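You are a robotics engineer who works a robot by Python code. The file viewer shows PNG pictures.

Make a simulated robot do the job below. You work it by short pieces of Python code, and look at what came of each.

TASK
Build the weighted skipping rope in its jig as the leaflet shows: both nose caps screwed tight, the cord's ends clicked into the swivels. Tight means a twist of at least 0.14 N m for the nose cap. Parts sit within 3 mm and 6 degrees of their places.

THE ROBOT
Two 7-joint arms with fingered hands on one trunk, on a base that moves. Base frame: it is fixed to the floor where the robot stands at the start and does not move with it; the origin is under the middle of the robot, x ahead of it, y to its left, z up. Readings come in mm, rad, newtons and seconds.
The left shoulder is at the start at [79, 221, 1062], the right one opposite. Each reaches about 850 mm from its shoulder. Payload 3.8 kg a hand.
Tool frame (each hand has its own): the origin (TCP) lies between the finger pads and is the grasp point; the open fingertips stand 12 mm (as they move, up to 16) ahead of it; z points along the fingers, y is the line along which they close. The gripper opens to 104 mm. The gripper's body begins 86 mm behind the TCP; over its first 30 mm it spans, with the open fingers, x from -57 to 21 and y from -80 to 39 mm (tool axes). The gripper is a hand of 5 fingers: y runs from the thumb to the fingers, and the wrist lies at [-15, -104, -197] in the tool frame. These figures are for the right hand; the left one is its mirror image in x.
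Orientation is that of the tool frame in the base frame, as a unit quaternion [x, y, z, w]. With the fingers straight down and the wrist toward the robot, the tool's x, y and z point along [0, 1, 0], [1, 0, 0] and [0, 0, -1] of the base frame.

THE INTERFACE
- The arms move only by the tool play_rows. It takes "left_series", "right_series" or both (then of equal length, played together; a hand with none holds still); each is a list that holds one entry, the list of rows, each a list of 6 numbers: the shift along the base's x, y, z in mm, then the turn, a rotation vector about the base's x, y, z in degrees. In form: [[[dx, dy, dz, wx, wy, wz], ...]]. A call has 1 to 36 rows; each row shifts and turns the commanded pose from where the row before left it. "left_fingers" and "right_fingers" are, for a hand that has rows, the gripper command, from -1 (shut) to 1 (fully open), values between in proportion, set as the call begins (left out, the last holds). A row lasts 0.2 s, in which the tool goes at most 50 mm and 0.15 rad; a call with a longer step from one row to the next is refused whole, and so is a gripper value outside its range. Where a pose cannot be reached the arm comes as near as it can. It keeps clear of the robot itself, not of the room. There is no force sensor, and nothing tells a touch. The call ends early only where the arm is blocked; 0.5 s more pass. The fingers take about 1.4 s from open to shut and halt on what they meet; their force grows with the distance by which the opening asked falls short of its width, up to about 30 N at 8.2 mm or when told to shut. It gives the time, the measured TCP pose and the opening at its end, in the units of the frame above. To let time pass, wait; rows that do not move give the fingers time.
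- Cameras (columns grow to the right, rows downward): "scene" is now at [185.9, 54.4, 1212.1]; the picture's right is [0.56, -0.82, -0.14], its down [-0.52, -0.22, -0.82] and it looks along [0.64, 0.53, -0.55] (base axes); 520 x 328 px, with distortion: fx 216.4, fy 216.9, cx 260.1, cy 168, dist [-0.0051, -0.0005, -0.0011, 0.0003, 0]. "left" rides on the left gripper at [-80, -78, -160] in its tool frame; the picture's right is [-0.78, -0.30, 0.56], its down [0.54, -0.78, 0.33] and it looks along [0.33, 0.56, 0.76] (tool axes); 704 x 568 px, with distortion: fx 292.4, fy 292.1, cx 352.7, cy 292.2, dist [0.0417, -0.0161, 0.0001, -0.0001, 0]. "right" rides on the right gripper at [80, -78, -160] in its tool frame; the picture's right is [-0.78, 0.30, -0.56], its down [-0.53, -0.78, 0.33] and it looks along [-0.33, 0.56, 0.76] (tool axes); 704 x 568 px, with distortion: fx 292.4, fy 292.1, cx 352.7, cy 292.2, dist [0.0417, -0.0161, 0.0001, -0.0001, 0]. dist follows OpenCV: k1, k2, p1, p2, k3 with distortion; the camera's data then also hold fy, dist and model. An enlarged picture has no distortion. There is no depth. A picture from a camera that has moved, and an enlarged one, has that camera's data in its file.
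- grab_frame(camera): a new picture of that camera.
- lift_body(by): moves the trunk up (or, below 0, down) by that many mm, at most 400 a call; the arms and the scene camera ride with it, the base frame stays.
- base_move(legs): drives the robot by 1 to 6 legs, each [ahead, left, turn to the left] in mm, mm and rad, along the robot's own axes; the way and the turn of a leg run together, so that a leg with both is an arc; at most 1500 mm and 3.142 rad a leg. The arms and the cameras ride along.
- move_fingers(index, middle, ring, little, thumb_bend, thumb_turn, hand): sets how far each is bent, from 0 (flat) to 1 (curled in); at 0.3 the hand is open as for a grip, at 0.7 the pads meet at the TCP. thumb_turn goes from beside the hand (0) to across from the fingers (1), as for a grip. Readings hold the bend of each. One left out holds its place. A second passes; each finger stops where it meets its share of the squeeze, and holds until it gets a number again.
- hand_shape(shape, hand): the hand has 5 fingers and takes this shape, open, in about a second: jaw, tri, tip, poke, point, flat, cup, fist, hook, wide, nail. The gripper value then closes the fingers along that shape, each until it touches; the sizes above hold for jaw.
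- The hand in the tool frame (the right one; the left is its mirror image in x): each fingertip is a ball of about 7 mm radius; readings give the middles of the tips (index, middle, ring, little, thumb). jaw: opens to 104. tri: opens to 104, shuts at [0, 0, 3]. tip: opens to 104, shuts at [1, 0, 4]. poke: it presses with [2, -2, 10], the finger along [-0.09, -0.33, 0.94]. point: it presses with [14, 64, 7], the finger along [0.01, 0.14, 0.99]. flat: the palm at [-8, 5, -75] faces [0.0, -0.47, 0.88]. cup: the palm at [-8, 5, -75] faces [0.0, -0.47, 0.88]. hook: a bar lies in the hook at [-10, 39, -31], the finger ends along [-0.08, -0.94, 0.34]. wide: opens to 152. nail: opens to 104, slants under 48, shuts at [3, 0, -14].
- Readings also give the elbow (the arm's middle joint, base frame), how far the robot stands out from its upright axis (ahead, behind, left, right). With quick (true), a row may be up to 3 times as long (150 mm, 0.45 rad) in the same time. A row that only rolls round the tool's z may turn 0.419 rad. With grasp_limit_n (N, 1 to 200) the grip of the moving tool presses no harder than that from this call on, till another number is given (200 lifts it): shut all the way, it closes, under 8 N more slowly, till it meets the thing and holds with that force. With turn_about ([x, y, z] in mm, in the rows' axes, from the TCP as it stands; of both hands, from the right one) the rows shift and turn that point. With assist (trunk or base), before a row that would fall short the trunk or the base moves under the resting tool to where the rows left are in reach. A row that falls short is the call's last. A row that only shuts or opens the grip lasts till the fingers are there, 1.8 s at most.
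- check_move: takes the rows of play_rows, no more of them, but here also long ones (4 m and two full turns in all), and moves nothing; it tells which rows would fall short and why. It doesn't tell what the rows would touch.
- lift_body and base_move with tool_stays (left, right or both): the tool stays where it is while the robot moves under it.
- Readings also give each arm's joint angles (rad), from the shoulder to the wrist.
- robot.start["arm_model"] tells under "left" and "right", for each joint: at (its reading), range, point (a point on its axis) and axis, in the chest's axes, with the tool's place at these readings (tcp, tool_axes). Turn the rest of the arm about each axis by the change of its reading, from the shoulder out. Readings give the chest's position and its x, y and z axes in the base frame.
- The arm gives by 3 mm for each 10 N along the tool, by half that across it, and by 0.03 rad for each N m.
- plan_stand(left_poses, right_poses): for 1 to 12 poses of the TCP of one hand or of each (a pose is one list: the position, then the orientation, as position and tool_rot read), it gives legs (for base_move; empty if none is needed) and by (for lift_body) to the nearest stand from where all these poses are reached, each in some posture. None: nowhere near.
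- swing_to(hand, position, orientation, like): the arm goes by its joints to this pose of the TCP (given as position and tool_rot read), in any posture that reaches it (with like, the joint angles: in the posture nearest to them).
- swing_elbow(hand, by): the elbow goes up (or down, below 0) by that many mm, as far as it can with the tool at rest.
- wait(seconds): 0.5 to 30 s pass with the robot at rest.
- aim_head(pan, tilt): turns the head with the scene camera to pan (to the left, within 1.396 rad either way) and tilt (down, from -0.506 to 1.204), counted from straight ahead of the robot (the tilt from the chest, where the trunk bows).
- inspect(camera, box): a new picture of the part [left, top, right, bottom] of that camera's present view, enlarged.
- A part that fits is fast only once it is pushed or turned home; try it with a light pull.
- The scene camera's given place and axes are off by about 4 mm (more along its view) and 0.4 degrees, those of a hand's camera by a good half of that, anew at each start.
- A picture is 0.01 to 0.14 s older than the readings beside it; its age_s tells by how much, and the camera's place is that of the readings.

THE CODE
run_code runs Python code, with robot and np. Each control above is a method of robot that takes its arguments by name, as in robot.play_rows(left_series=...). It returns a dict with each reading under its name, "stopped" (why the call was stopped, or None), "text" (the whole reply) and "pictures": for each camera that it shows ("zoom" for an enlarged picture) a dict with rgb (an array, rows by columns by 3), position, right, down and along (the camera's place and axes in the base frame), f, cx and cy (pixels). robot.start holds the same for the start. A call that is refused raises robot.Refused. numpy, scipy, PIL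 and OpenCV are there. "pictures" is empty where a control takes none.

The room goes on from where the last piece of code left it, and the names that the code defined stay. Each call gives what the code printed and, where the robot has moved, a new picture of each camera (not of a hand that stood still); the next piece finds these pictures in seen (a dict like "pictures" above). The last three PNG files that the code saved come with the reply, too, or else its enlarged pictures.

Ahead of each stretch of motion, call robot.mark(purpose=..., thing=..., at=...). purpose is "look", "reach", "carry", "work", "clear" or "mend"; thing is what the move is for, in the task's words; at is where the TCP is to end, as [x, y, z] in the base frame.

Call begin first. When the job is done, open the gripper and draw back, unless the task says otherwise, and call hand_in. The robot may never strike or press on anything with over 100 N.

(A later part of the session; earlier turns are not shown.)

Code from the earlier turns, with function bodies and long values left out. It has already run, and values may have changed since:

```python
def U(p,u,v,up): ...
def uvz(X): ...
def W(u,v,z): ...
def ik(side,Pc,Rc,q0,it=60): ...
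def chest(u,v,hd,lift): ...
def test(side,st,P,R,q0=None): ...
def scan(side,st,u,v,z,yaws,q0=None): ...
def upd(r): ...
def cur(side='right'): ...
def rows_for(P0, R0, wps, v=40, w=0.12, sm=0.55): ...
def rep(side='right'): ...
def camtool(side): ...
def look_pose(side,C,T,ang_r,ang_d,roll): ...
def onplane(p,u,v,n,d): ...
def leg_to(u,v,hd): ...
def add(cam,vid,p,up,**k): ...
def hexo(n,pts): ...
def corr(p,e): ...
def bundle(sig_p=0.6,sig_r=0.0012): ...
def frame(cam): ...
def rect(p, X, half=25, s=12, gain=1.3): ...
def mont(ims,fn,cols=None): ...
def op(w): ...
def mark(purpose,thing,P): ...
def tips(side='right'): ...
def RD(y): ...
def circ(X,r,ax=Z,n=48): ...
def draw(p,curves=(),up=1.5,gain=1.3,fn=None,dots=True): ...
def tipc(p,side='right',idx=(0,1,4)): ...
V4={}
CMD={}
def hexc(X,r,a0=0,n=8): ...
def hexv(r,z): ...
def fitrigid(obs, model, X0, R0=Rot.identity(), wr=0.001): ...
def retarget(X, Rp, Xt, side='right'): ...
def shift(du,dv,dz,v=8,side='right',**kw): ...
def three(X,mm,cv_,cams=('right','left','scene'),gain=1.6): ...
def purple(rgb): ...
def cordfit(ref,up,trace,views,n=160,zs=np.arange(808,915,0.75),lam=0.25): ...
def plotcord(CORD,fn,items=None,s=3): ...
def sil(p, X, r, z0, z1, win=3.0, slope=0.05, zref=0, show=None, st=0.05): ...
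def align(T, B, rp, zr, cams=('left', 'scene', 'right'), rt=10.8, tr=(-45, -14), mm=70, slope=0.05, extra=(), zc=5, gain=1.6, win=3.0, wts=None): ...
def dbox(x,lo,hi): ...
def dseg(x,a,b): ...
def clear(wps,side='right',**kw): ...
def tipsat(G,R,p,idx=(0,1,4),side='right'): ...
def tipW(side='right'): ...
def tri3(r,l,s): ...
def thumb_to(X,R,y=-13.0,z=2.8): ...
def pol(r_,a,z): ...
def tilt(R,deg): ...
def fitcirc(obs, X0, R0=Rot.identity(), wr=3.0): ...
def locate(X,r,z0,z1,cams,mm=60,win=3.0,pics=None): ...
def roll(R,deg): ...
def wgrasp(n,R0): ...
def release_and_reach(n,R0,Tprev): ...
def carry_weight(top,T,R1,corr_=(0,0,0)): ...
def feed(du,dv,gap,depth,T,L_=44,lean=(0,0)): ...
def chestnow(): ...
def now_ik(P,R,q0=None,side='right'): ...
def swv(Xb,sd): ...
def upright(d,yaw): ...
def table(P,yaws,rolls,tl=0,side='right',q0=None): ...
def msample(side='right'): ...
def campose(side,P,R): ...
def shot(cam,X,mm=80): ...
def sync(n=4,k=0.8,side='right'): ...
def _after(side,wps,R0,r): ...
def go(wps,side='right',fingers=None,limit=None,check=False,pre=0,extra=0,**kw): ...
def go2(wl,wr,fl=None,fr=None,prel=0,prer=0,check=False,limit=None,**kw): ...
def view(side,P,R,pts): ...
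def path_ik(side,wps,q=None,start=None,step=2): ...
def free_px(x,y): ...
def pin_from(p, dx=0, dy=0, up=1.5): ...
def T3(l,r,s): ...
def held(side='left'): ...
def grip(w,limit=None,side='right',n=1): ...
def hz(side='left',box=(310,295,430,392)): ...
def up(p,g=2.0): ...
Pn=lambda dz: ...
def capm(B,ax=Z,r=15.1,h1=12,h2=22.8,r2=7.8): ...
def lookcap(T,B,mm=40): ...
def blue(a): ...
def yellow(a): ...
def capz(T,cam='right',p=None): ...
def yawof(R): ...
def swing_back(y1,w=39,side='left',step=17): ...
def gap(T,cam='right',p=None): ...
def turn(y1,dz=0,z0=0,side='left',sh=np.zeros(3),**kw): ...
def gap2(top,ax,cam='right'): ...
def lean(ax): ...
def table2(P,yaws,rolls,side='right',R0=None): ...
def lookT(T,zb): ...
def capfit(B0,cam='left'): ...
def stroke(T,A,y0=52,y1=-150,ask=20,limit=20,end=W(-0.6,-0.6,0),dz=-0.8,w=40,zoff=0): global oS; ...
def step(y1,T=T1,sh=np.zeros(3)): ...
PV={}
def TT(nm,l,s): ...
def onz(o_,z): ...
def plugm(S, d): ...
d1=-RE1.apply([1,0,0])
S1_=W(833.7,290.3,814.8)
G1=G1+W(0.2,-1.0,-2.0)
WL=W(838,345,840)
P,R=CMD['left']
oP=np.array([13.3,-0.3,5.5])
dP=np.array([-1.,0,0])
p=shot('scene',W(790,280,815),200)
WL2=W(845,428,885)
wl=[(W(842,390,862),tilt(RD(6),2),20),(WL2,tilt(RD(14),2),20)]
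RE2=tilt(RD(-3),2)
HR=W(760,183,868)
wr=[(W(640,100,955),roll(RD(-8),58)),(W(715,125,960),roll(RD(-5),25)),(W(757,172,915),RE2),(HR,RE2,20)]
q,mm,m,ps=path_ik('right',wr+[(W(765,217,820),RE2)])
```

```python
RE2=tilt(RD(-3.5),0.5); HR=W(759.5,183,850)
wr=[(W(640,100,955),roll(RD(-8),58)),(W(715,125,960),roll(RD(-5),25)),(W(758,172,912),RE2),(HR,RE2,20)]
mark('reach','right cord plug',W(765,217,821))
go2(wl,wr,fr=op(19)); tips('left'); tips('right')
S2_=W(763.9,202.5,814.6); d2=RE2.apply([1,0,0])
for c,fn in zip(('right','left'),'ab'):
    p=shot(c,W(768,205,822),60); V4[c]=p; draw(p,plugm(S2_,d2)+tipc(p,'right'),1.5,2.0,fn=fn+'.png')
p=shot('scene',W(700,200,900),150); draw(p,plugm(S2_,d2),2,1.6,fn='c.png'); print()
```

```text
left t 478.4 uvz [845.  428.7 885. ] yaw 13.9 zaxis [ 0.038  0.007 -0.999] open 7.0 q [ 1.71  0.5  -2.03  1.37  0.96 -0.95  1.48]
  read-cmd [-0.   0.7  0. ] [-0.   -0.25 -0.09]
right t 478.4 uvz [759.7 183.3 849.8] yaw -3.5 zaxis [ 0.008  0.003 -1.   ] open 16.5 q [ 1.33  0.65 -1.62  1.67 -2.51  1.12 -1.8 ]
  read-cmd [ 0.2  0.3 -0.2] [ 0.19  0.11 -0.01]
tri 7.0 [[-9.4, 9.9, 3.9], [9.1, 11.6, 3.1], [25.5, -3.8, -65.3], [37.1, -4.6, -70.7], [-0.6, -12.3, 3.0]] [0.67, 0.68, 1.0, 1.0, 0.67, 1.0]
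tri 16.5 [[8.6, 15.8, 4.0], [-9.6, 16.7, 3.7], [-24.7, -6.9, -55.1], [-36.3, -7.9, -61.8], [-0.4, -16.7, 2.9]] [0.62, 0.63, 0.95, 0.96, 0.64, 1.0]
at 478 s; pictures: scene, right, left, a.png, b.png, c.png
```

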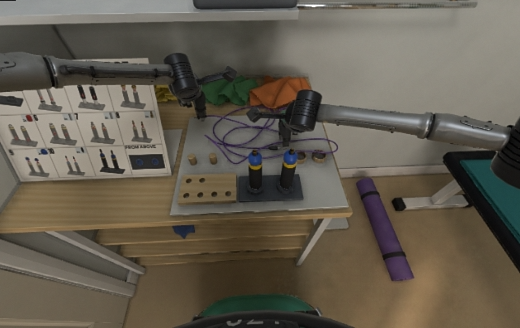

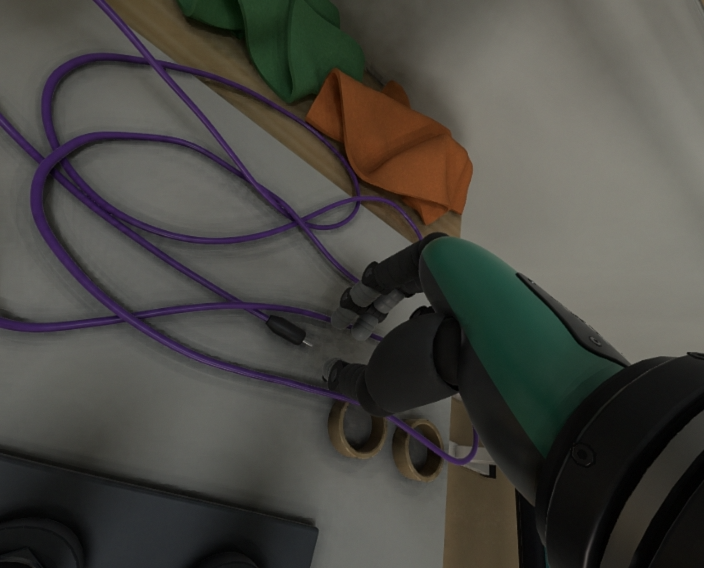

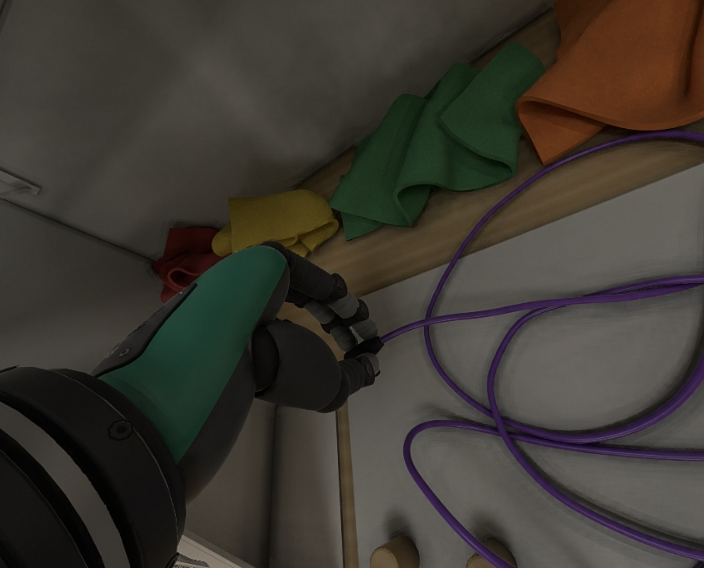

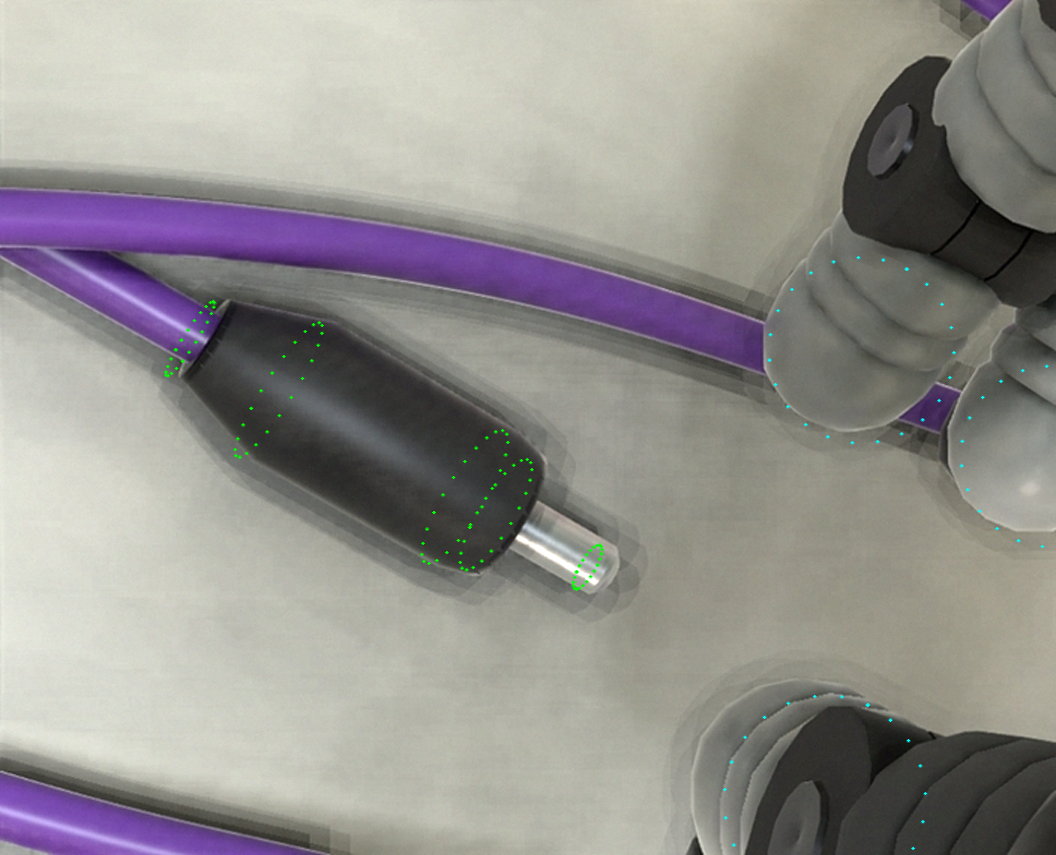

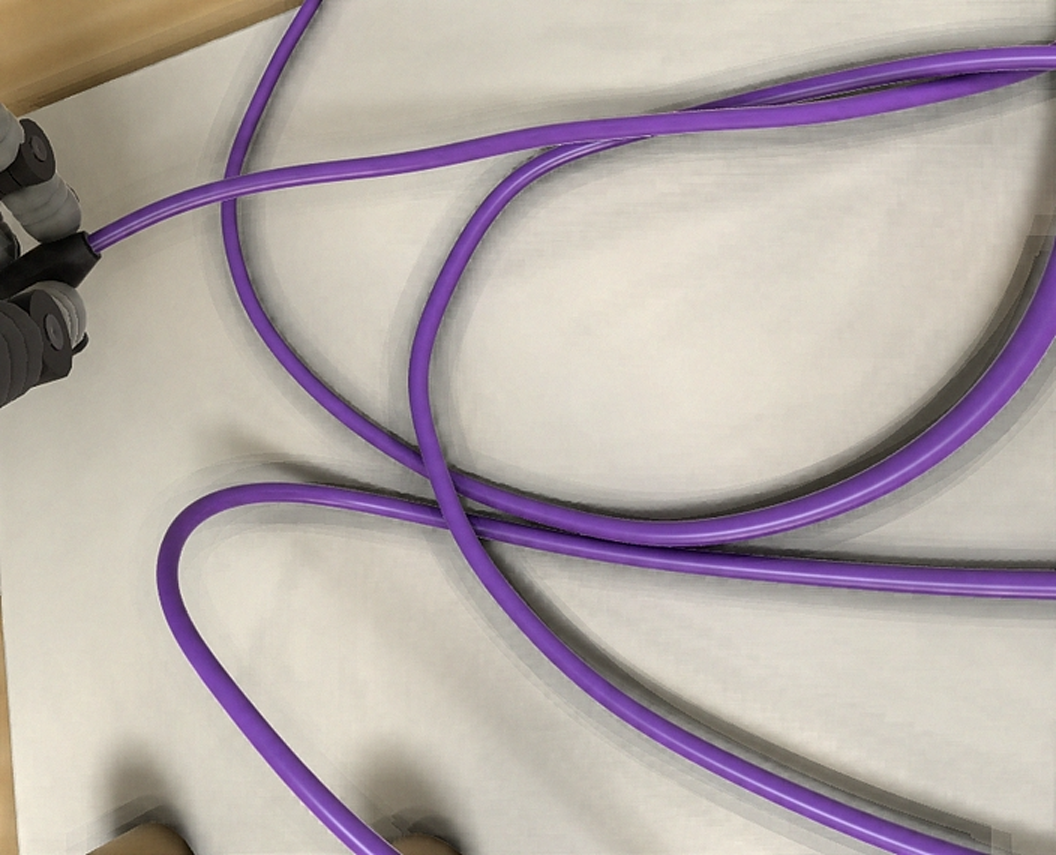

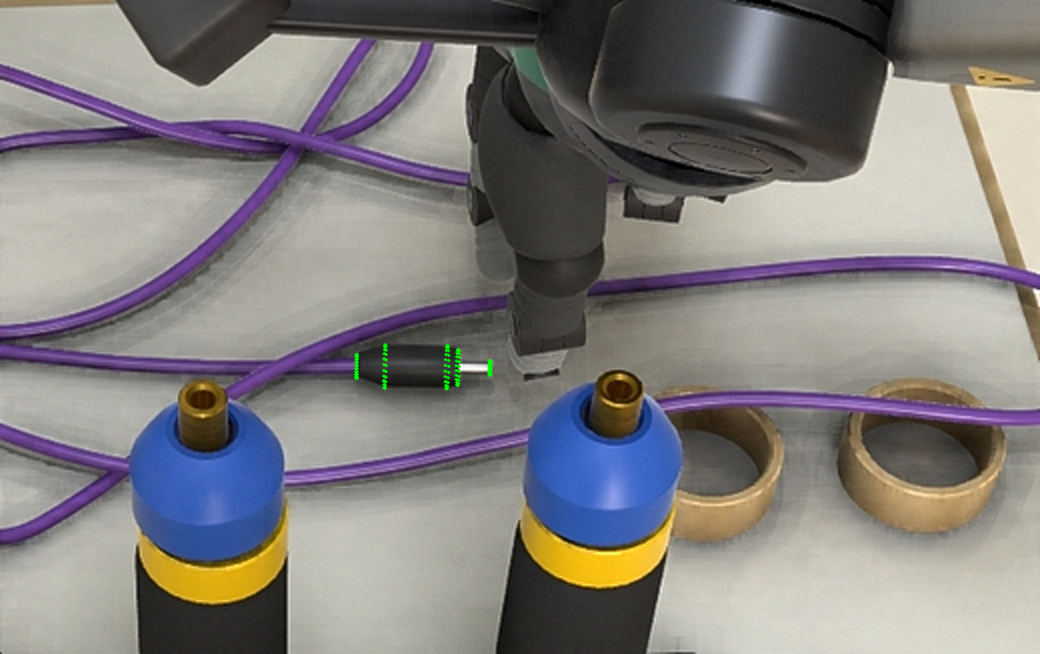

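```python
ps_=shot('scene',W(700,200,900),150); pr_=shot('right',W(755,205,815),130)
sD=cordfit(ps_,2,[(290,478),(350,472),(410,462),(470,450),(525,439)],[pr_],n=12,zs=np.arange(809,835,0.5))
sC=cordfit(ps_,2,[(250,378),(310,351),(380,324),(440,310),(505,301)],[pr_],n=12,zs=np.arange(809,835,0.5))
print([uvz(x).round(0).tolist() for x in sD]); print([uvz(x).round(0).tolist() for x in sC])
draw(pr_,[sD,sC],1.5,1.8,fn='b.png')
P,R=CMD['left']; p=shot('left',P+R.apply([0,0,5]),40); draw(p,plugm(P+R.apply(oP),R.apply(dP))+tipc(p,'left'),1.5,2.0,fn='a.png'); print()
```

```text
[[727.0, 251.0, 814.0], [727.0, 246.0, 814.0], [728.0, 240.0, 814.0], [728.0, 234.0, 814.0], [728.0, 228.0, 815.0], [729.0, 222.0, 816.0], [730.0, 216.0, 816.0], [731.0, 211.0, 816.0], [732.0, 205.0, 816.0], [732.0, 199.0, 818.0], [733.0, 193.0, 818.0], [733.0, 188.0, 819.0]]
[[758.0, 261.0, 820.0], [762.0, 254.0, 818.0], [765.0, 248.0, 819.0], [768.0, 242.0, 820.0], [772.0, 235.0, 820.0], [774.0, 228.0, 820.0], [778.0, 222.0, 819.0], [780.0, 215.0, 818.0], [782.0, 208.0, 818.0], [785.0, 201.0, 816.0], [787.0, 194.0, 816.0], [788.0, 186.0, 815.0]]
at 478 s; pictures: b.png, a.png
```

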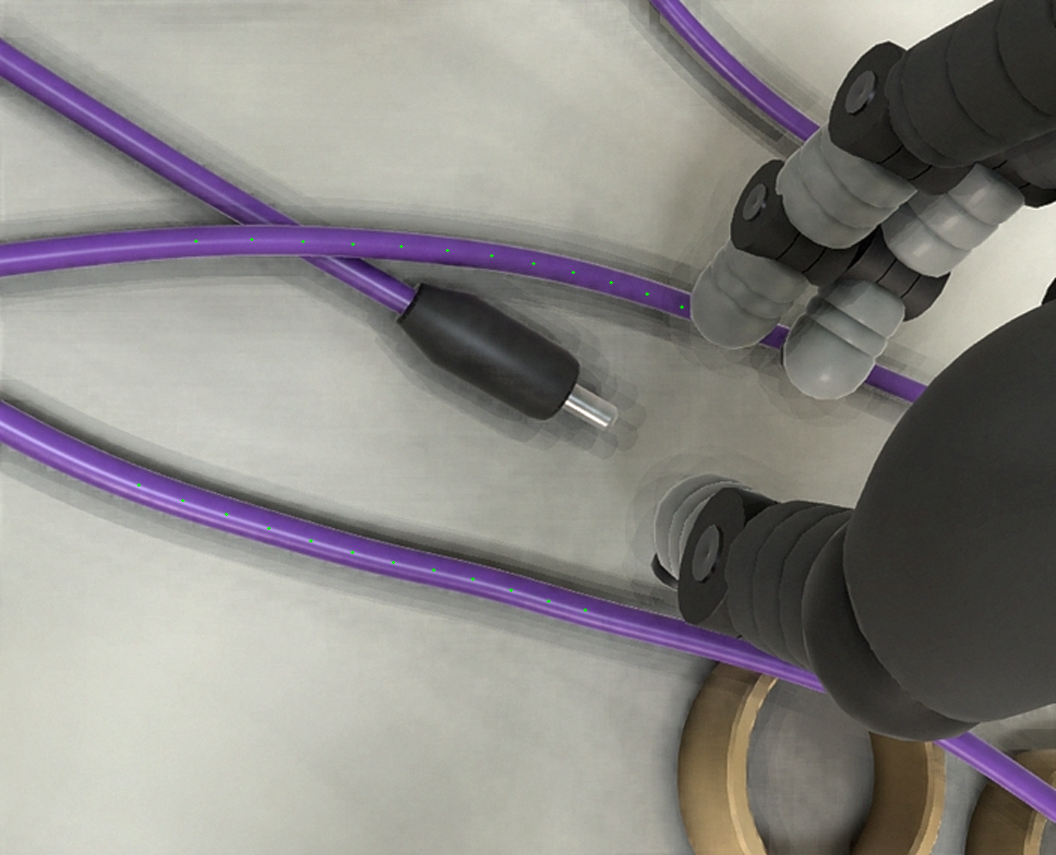

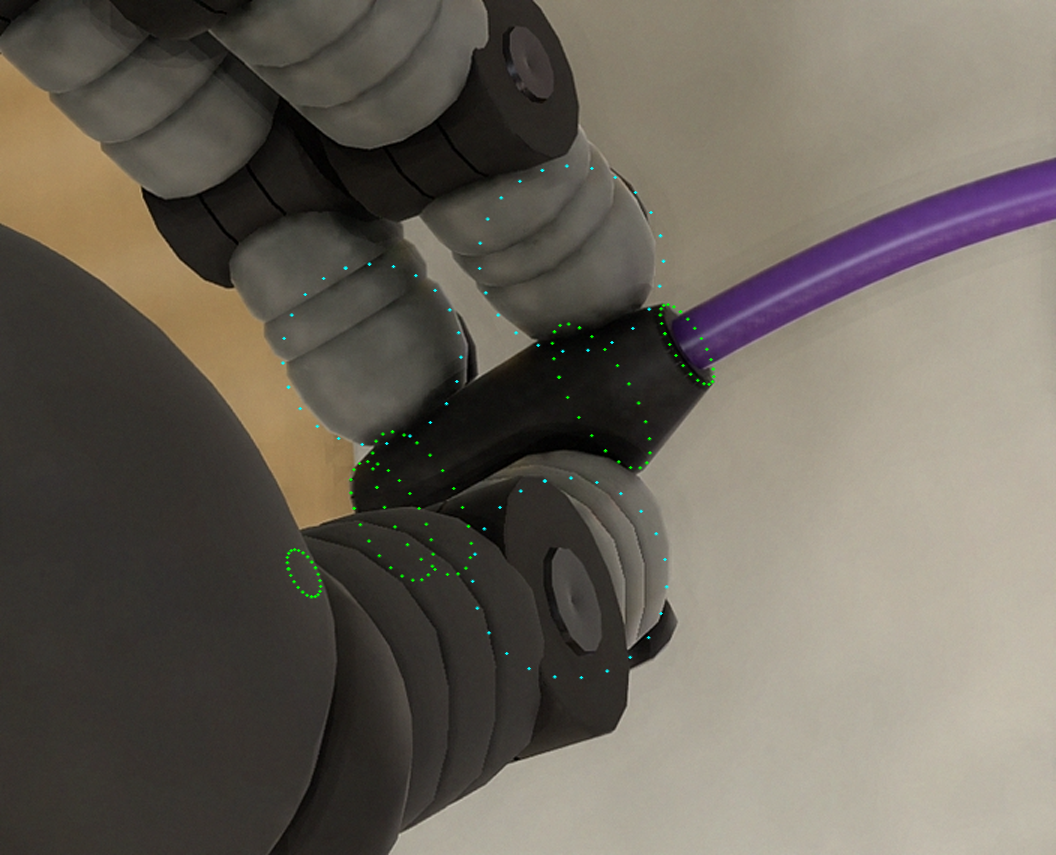

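```python
G2=W(764.9,216.8,821.4)
go([(W(761.3,183,832),None,14),(W(761.4,183,822.8),None,6),(W(763.7,189,822.3),None,5),(G2,None,7)],side='right',sm=0.4); tips('right')
S2_=W(764.2,201.6,815.3)
p=shot('right',W(765,216,818),50); V4['right']=p; draw(p,plugm(S2_,d2)+tipc(p,'right'),1.5,2.0,fn='a.png')
p=shot('scene',W(700,200,900),150); draw(p,plugm(S2_,d2),2,1.6,fn='c.png'); print()
```

```text
right t 480.6 uvz [765.  217.  821.9] yaw -3.5 zaxis [ 0.008  0.003 -1.   ] open 20.0 q [ 1.29  0.52 -1.64  1.56 -2.55  1.11 -1.76]
  read-cmd [0.1 0.2 0.5] [ 0.19  0.11 -0.01]
tri 20.0 [[8.6, 15.8, 4.0], [-9.6, 16.7, 3.7], [-24.7, -6.9, -55.1], [-36.3, -7.9, -61.8], [-0.3, -17.2, 1.8]] [0.63, 0.63, 0.95, 0.96, 0.61, 1.0]
at 481 s; pictures: scene, right, a.png, c.png
```

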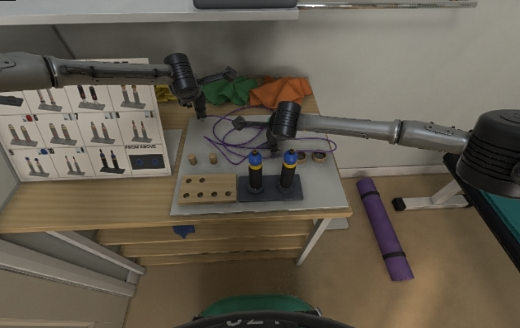

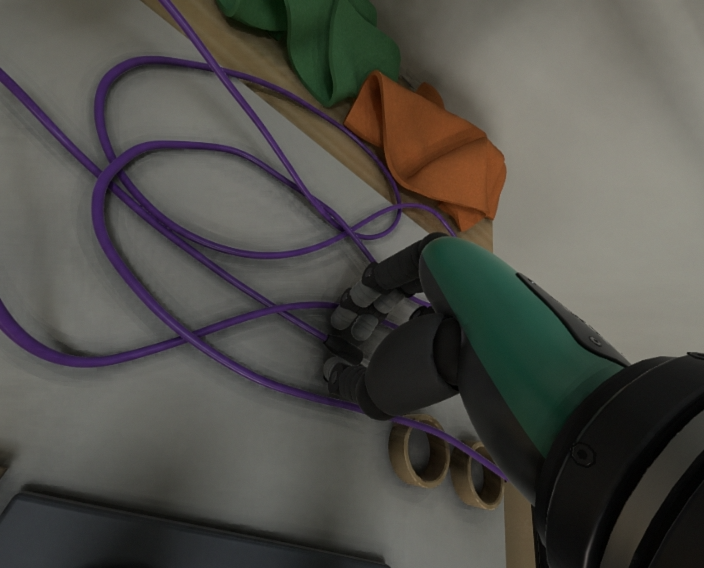

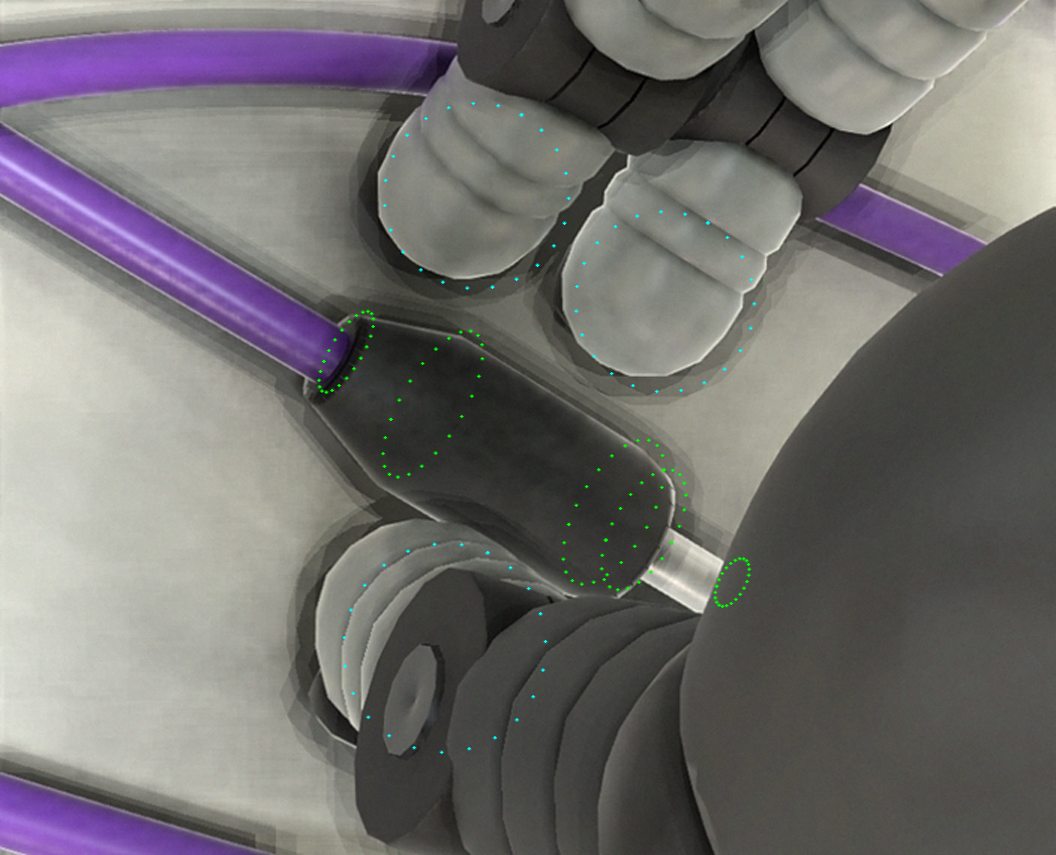

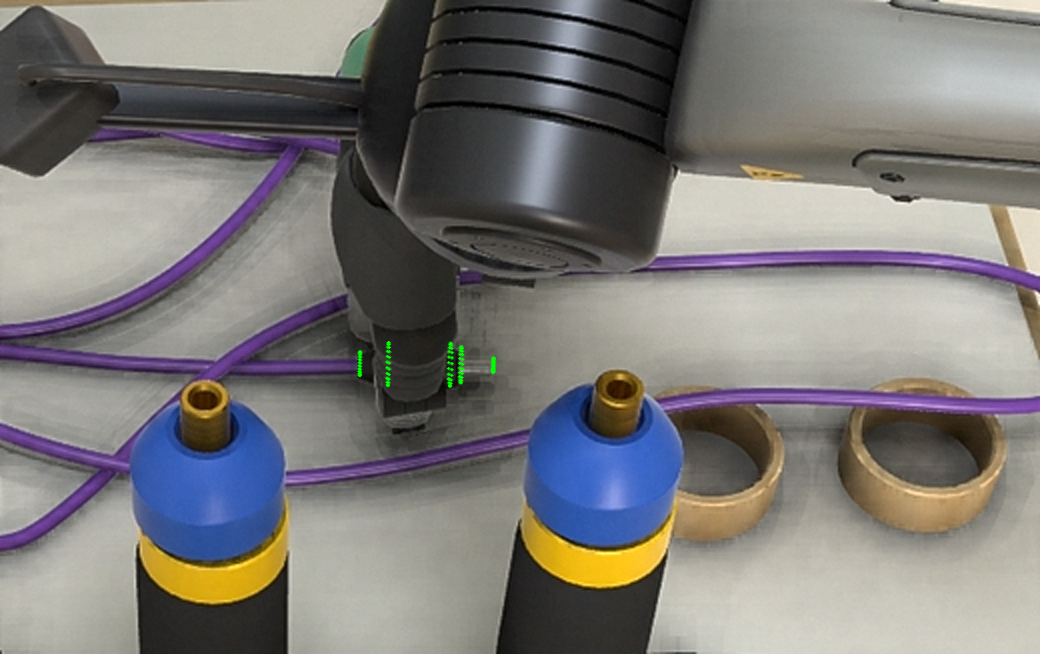

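```python
G2=G2+W(-0.3,0.3,-1.8)
go([(G2,None,2)],side='right'); grip(5,limit=7,side='right')
P,R=CMD['right']; oQ=np.array([-14.5,-0.5,5.0]); dQ=np.array([1.,0,0])
p=shot('right',P+R.apply([0,0,5]),40); V4['right']=p; draw(p,plugm(P+R.apply(oQ),R.apply(dQ))+tipc(p,'right'),1.5,2.0,fn='a.png'); print()
```

```text
right t 481.6 uvz [764.2 217.4 821.2] yaw -3.5 zaxis [ 0.008  0.006 -1.   ] open 17.9 q [ 1.29  0.52 -1.64  1.56 -2.55  1.11 -1.76]
  read-cmd [-0.4  0.3  1.6] [ 0.35  0.12 -0.  ]
right t 482.3 uvz [763.6 217.6 820.7] yaw -3.7 zaxis [ 0.006  0.005 -1.   ] open 11.1 q [ 1.29  0.52 -1.64  1.56 -2.55  1.11 -1.76]
tri 11.1 [[9.0, 9.9, 4.3], [-9.2, 11.9, 2.0], [-24.7, -6.9, -55.1], [-36.3, -7.9, -61.8], [0.5, -14.3, 3.1]] [0.68, 0.67, 0.95, 0.96, 0.65, 1.0]
at 482 s; pictures: scene, right, a.png
```

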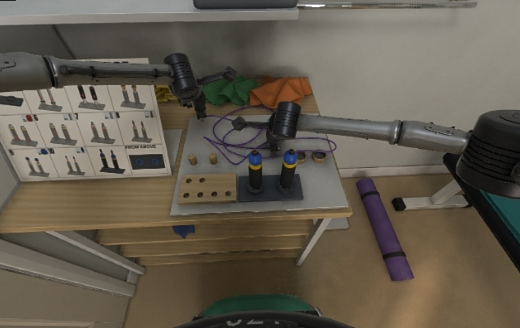

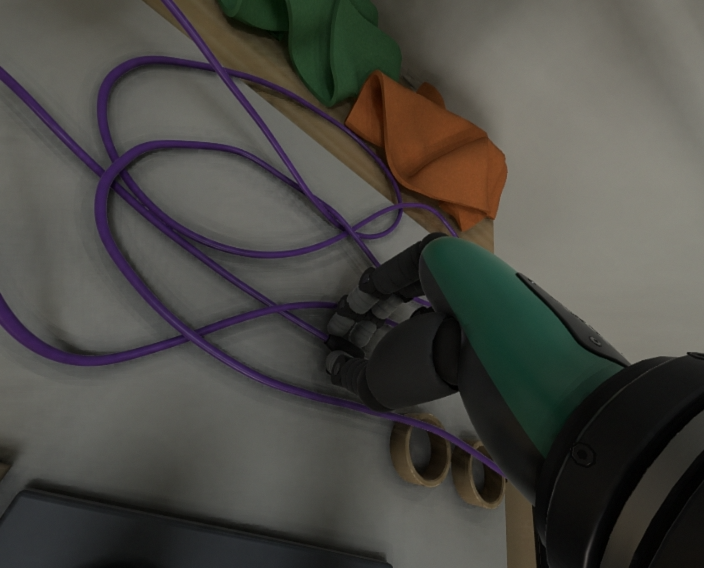

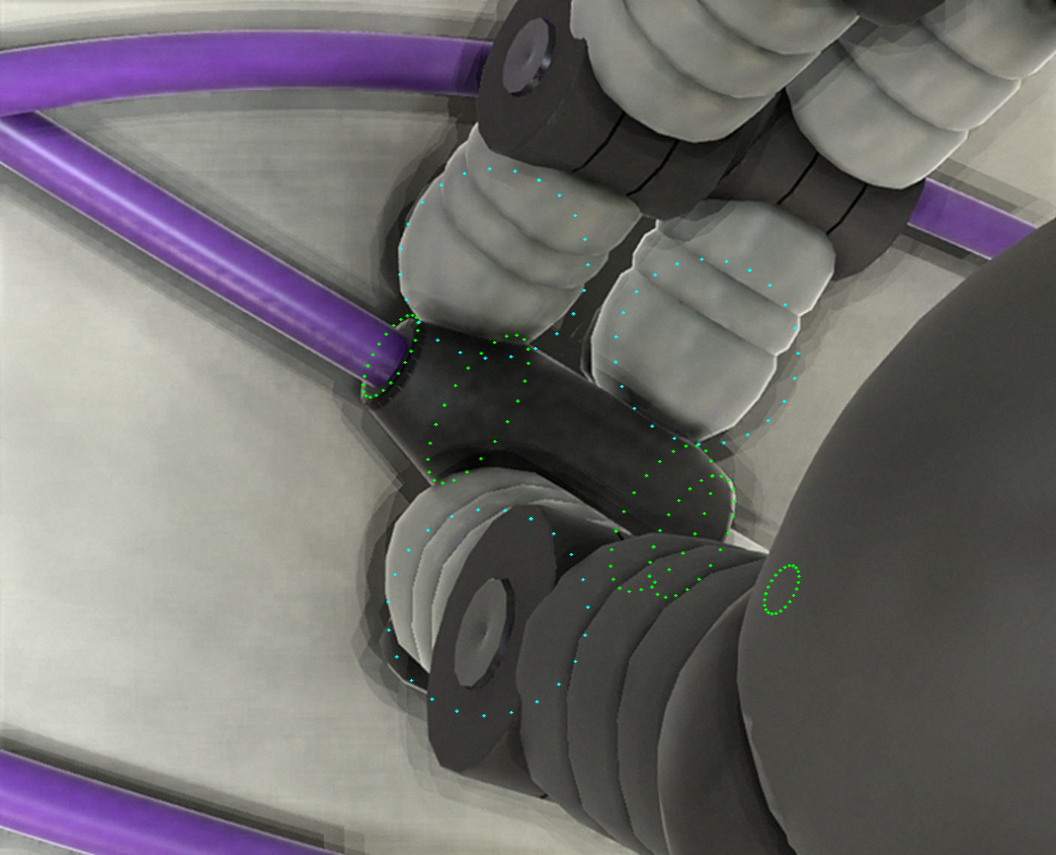

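```python
P,R=CMD['right']; mark('carry','right cord plug',W(640,130,1010))
wr=[(P+W(0,-3,9),None,5),(W(767,178,837),None,14),(W(771,115,862),None,18)]
clear(wr,side='right'); go(wr,side='right'); tips('right')
P,R=CMD['right']; p=shot('right',P+R.apply([0,0,5]),40); V4['right']=p; draw(p,plugm(P+R.apply(oQ),R.apply(dQ))+tipc(p,'right'),1.5,2.0,fn='a.png')
p=shot('scene',W(770,260,815),240); draw(p,[],2,1.4,fn='c.png'); print()
```

```text
clearance {'shelf': 161, 'tray': 186, 'leaflet': 197, 'handles': -19, 'other': 52, 'mat': 35}
right t 484.9 uvz [771.3 116.5 862.2] yaw -3.7 zaxis [ 0.006  0.002 -1.   ] open 10.1 q [ 1.35  0.81 -1.61  1.69 -2.44  1.03 -1.93]
  read-cmd [0.3 1.5 0.2] [ 0.11  0.18 -0.17]
tri 10.1 [[9.5, 9.5, 4.0], [-7.6, 10.5, 2.7], [-24.6, -5.0, -64.0], [-35.5, -6.4, -69.0], [0.4, -12.4, 1.7]] [0.69, 0.68, 1.0, 1.0, 0.66, 1.0]
at 485 s; pictures: scene, right, a.png, c.png
```

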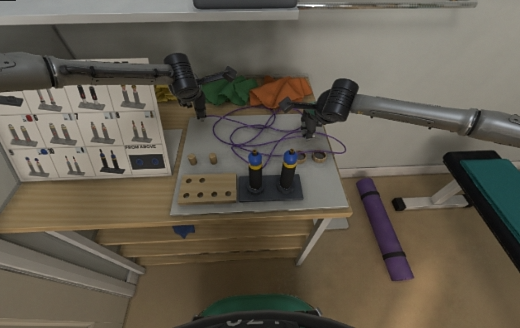

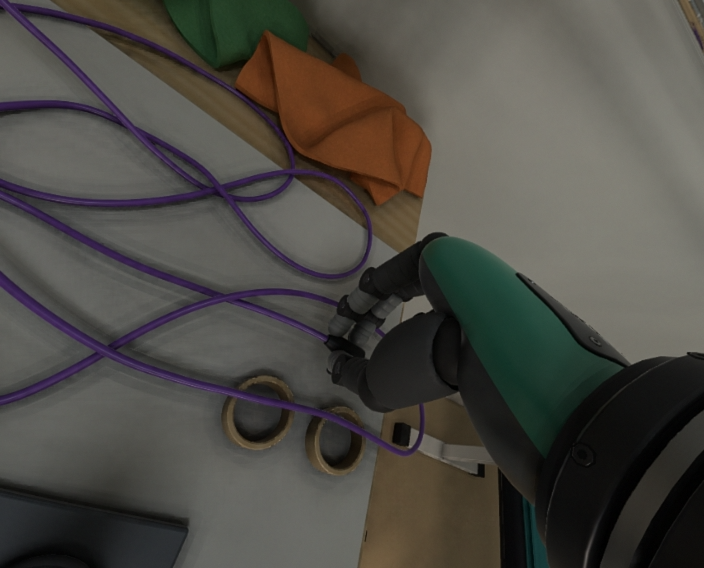

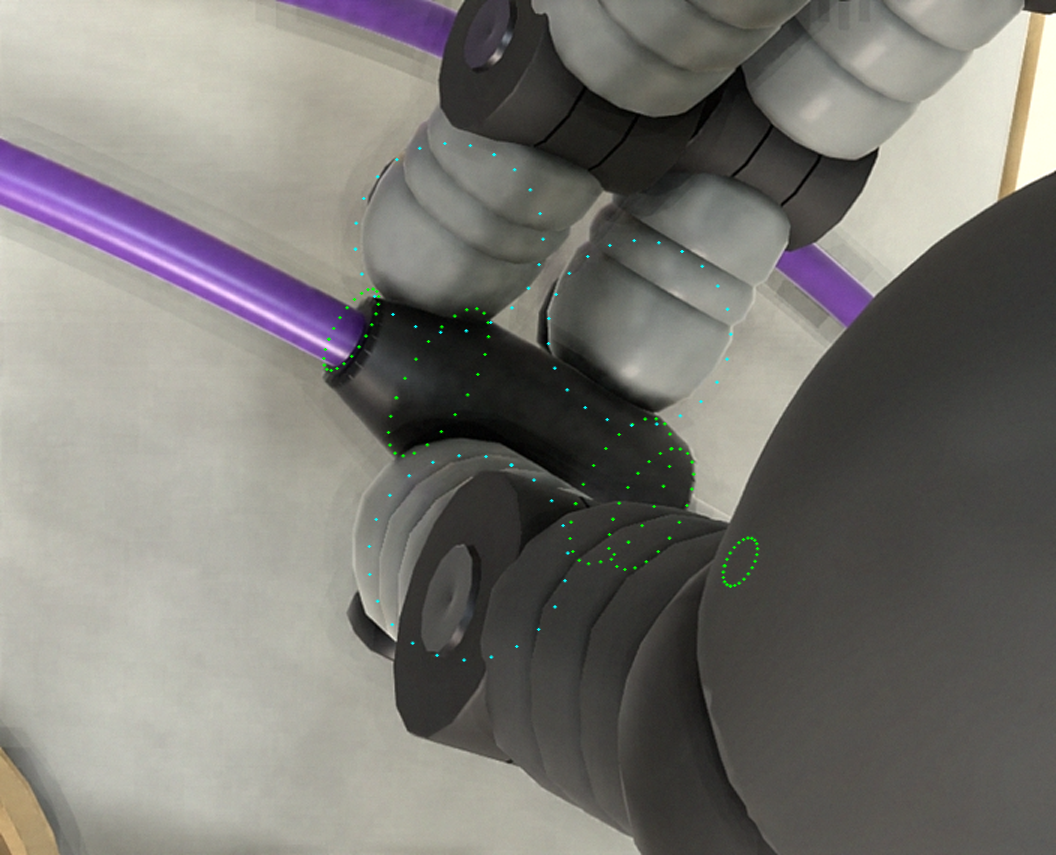

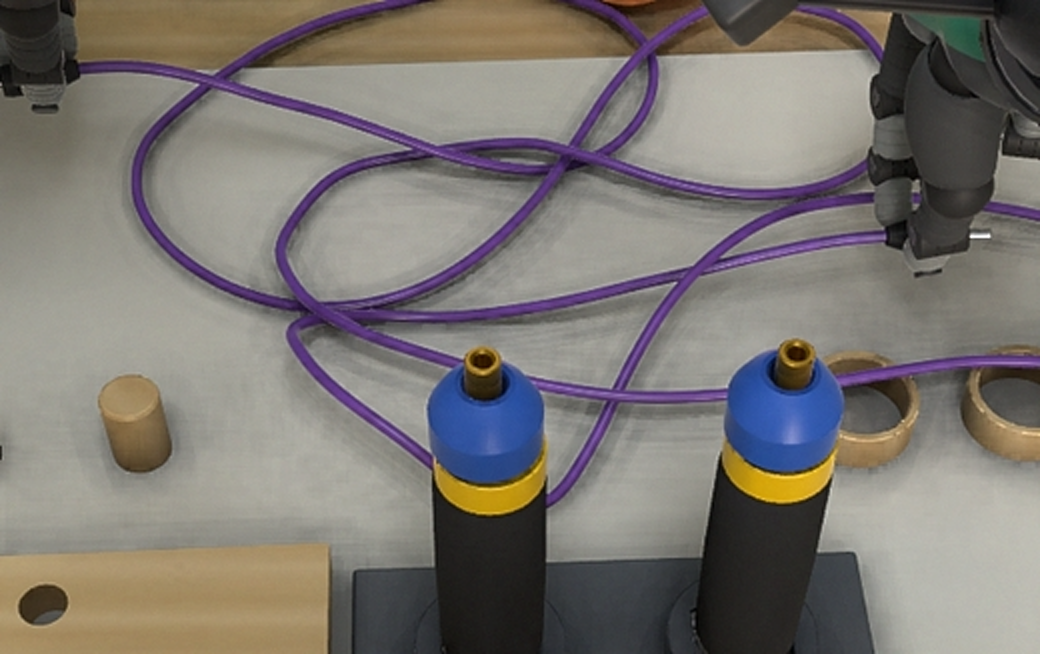

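```python
wl=[(W(815,428,935),tilt(RD(12),2),25),(W(735,400,1000),RD(8),25)]; wr=[(W(768,75,900),None,22),(W(735,70,985),RD(-6),25)]
clear(wl,side='left'); clear(wr,side='right'); go2(wl,wr,check=True)
go2(wl,wr); tips('left'); tips('right')
p=shot('scene',W(760,250,880),260); draw(p,[],2,1.4,fn='c.png')
ims=[]
for s,o_,d_ in (('left',oP,dP),('right',oQ,dQ)):
    P,R=CMD[s]; p=shot(s,P+R.apply([0,0,5]),40); ims.append(draw(p,plugm(P+R.apply(o_),R.apply(d_)),1.0,2.0))
mont(ims,'a.png')
```

```text
clearance {'shelf': 71, 'tray': 97, 'leaflet': 29, 'handles': 122, 'other': 94, 'mat': 103}
clearance {'shelf': 137, 'tray': 158, 'leaflet': 301, 'handles': 44, 'other': 100, 'mat': 79}
8 rows: every row is in reach
left t 487.0 uvz [ 734.8  398.9 1001.3] yaw 8.1 zaxis [ 0.006  0.003 -1.   ] open 6.9 q [ 2.    0.71 -1.98  1.92  1.08 -1.2   1.5 ]
  read-cmd [-0.2 -1.1  1.3] [ 0.22 -0.29  0.1 ]
right t 487.0 uvz [734.5  71.2 984.7] yaw -6.1 zaxis [ 0.002  0.004 -1.   ] open 6.8 q [ 1.55  1.05 -1.52  1.97 -2.21  1.23 -2.02]
  read-cmd [-0.5  1.2 -0.3] [ 0.25 -0.07 -0.11]
tri 6.9 [[-9.4, 9.9, 3.9], [9.8, 11.2, 4.5], [25.8, -4.3, -65.0], [37.1, -5.5, -70.7], [0.6, -11.3, 2.8]] [0.68, 0.67, 1.0, 1.0, 0.68, 1.0]
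tri 6.8 [[7.8, 6.9, 3.9], [-8.9, 7.6, 2.1], [-24.6, -5.3, -62.6], [-36.8, -7.3, -68.2], [1.7, -7.3, 2.2]] [0.71, 0.7, 1.0, 1.0, 0.68, 1.0]
at 487 s; pictures: scene, right, left, c.png, a.png
```

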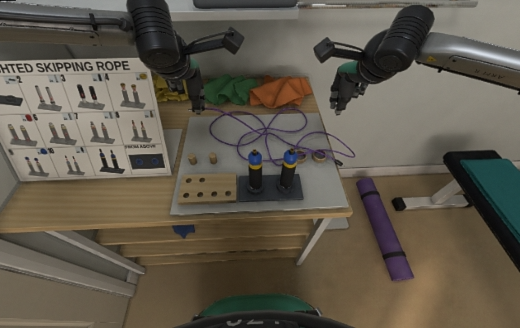

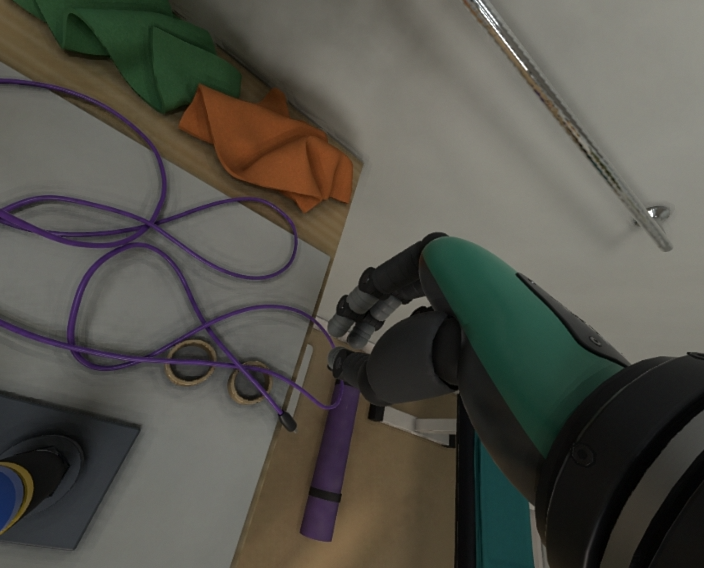

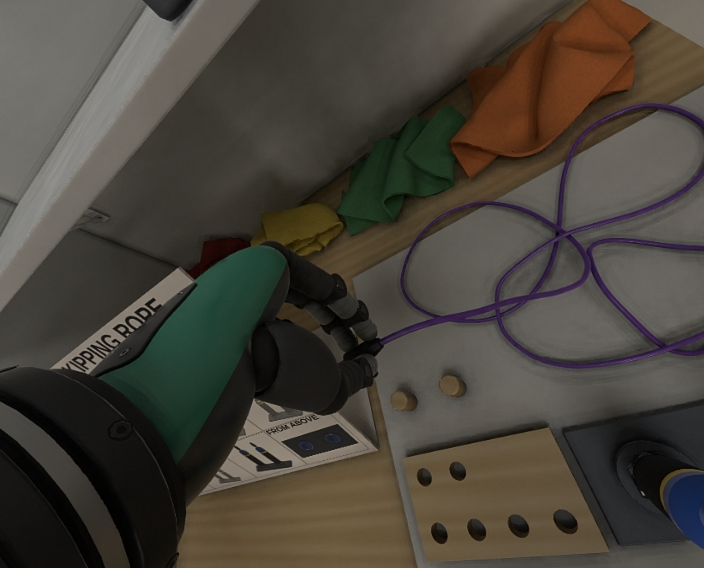

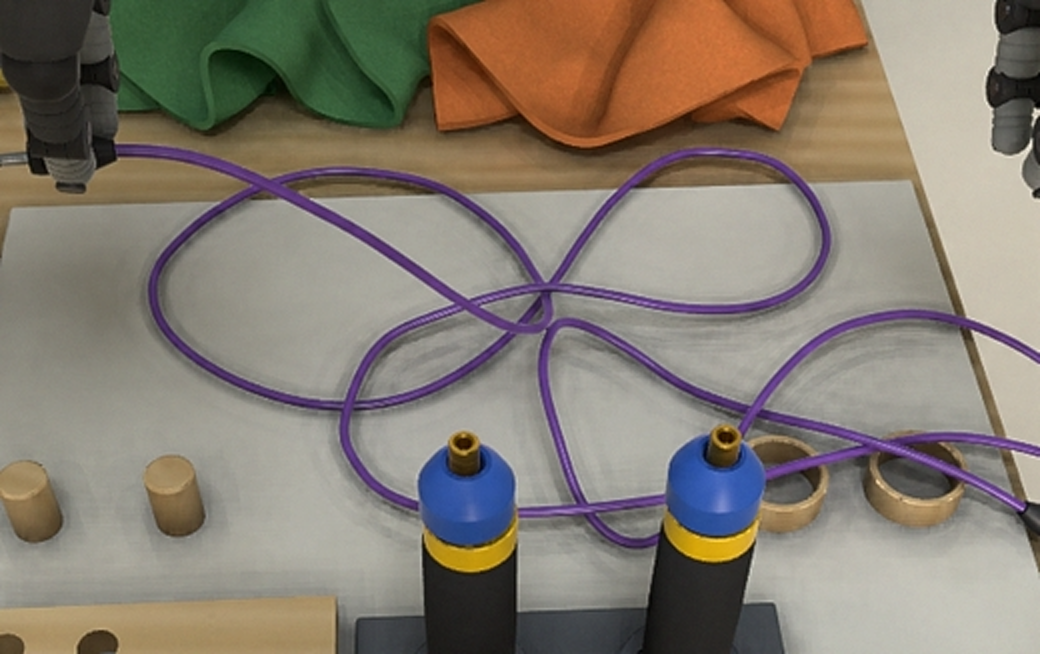

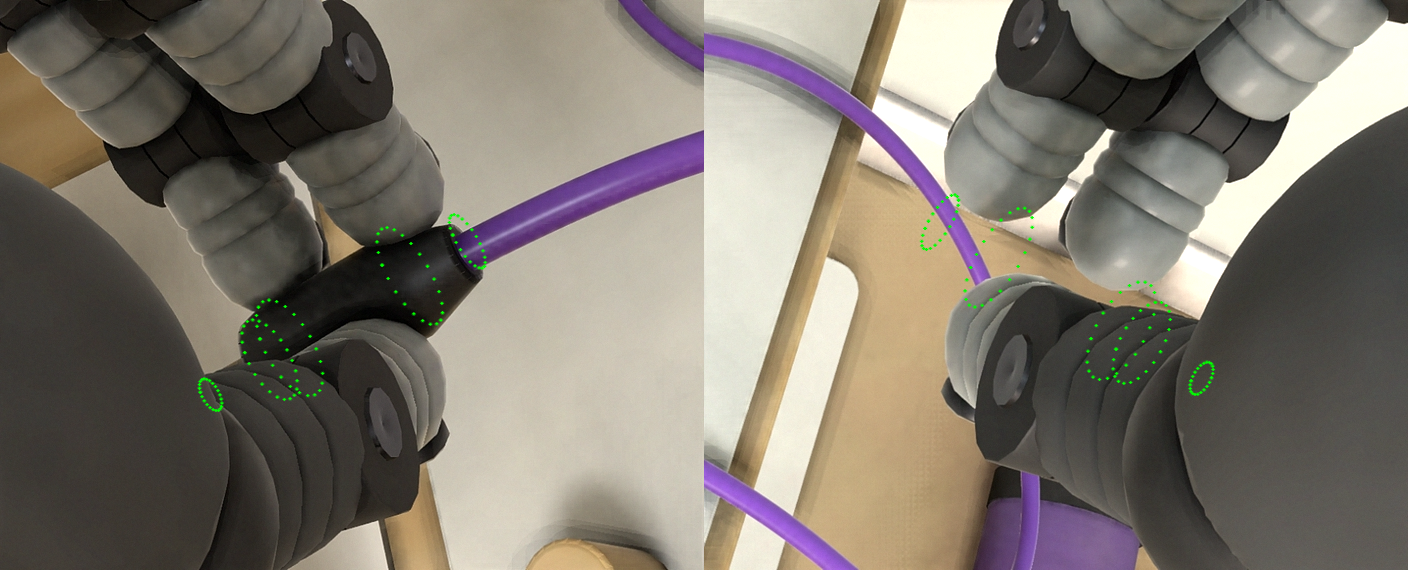

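```python
P,R=CMD['left']; X=P+R.apply([0,0,5])
for c,fn in zip(('left','scene'),'ac'):
    p=shot(c,X,30); V4[c]=p; draw(p,plugm(P+R.apply(oP),R.apply(dP))+tipc(p,'left'),1.5 if c!='scene' else 2,2.2,fn=fn+'.png')
print(view('right',*CMD['right'],{'E1':X}))
p=shot('right',W(690,45,815),80); V4['right']=p; draw(p,[],1.5,1.6,fn='b.png'); print()
```

```text
(array([ 666.1,  157.3, 1143.4]), {'E1': (-1070, -341, 292)})
at 487 s; pictures: a.png, c.png, b.png
```

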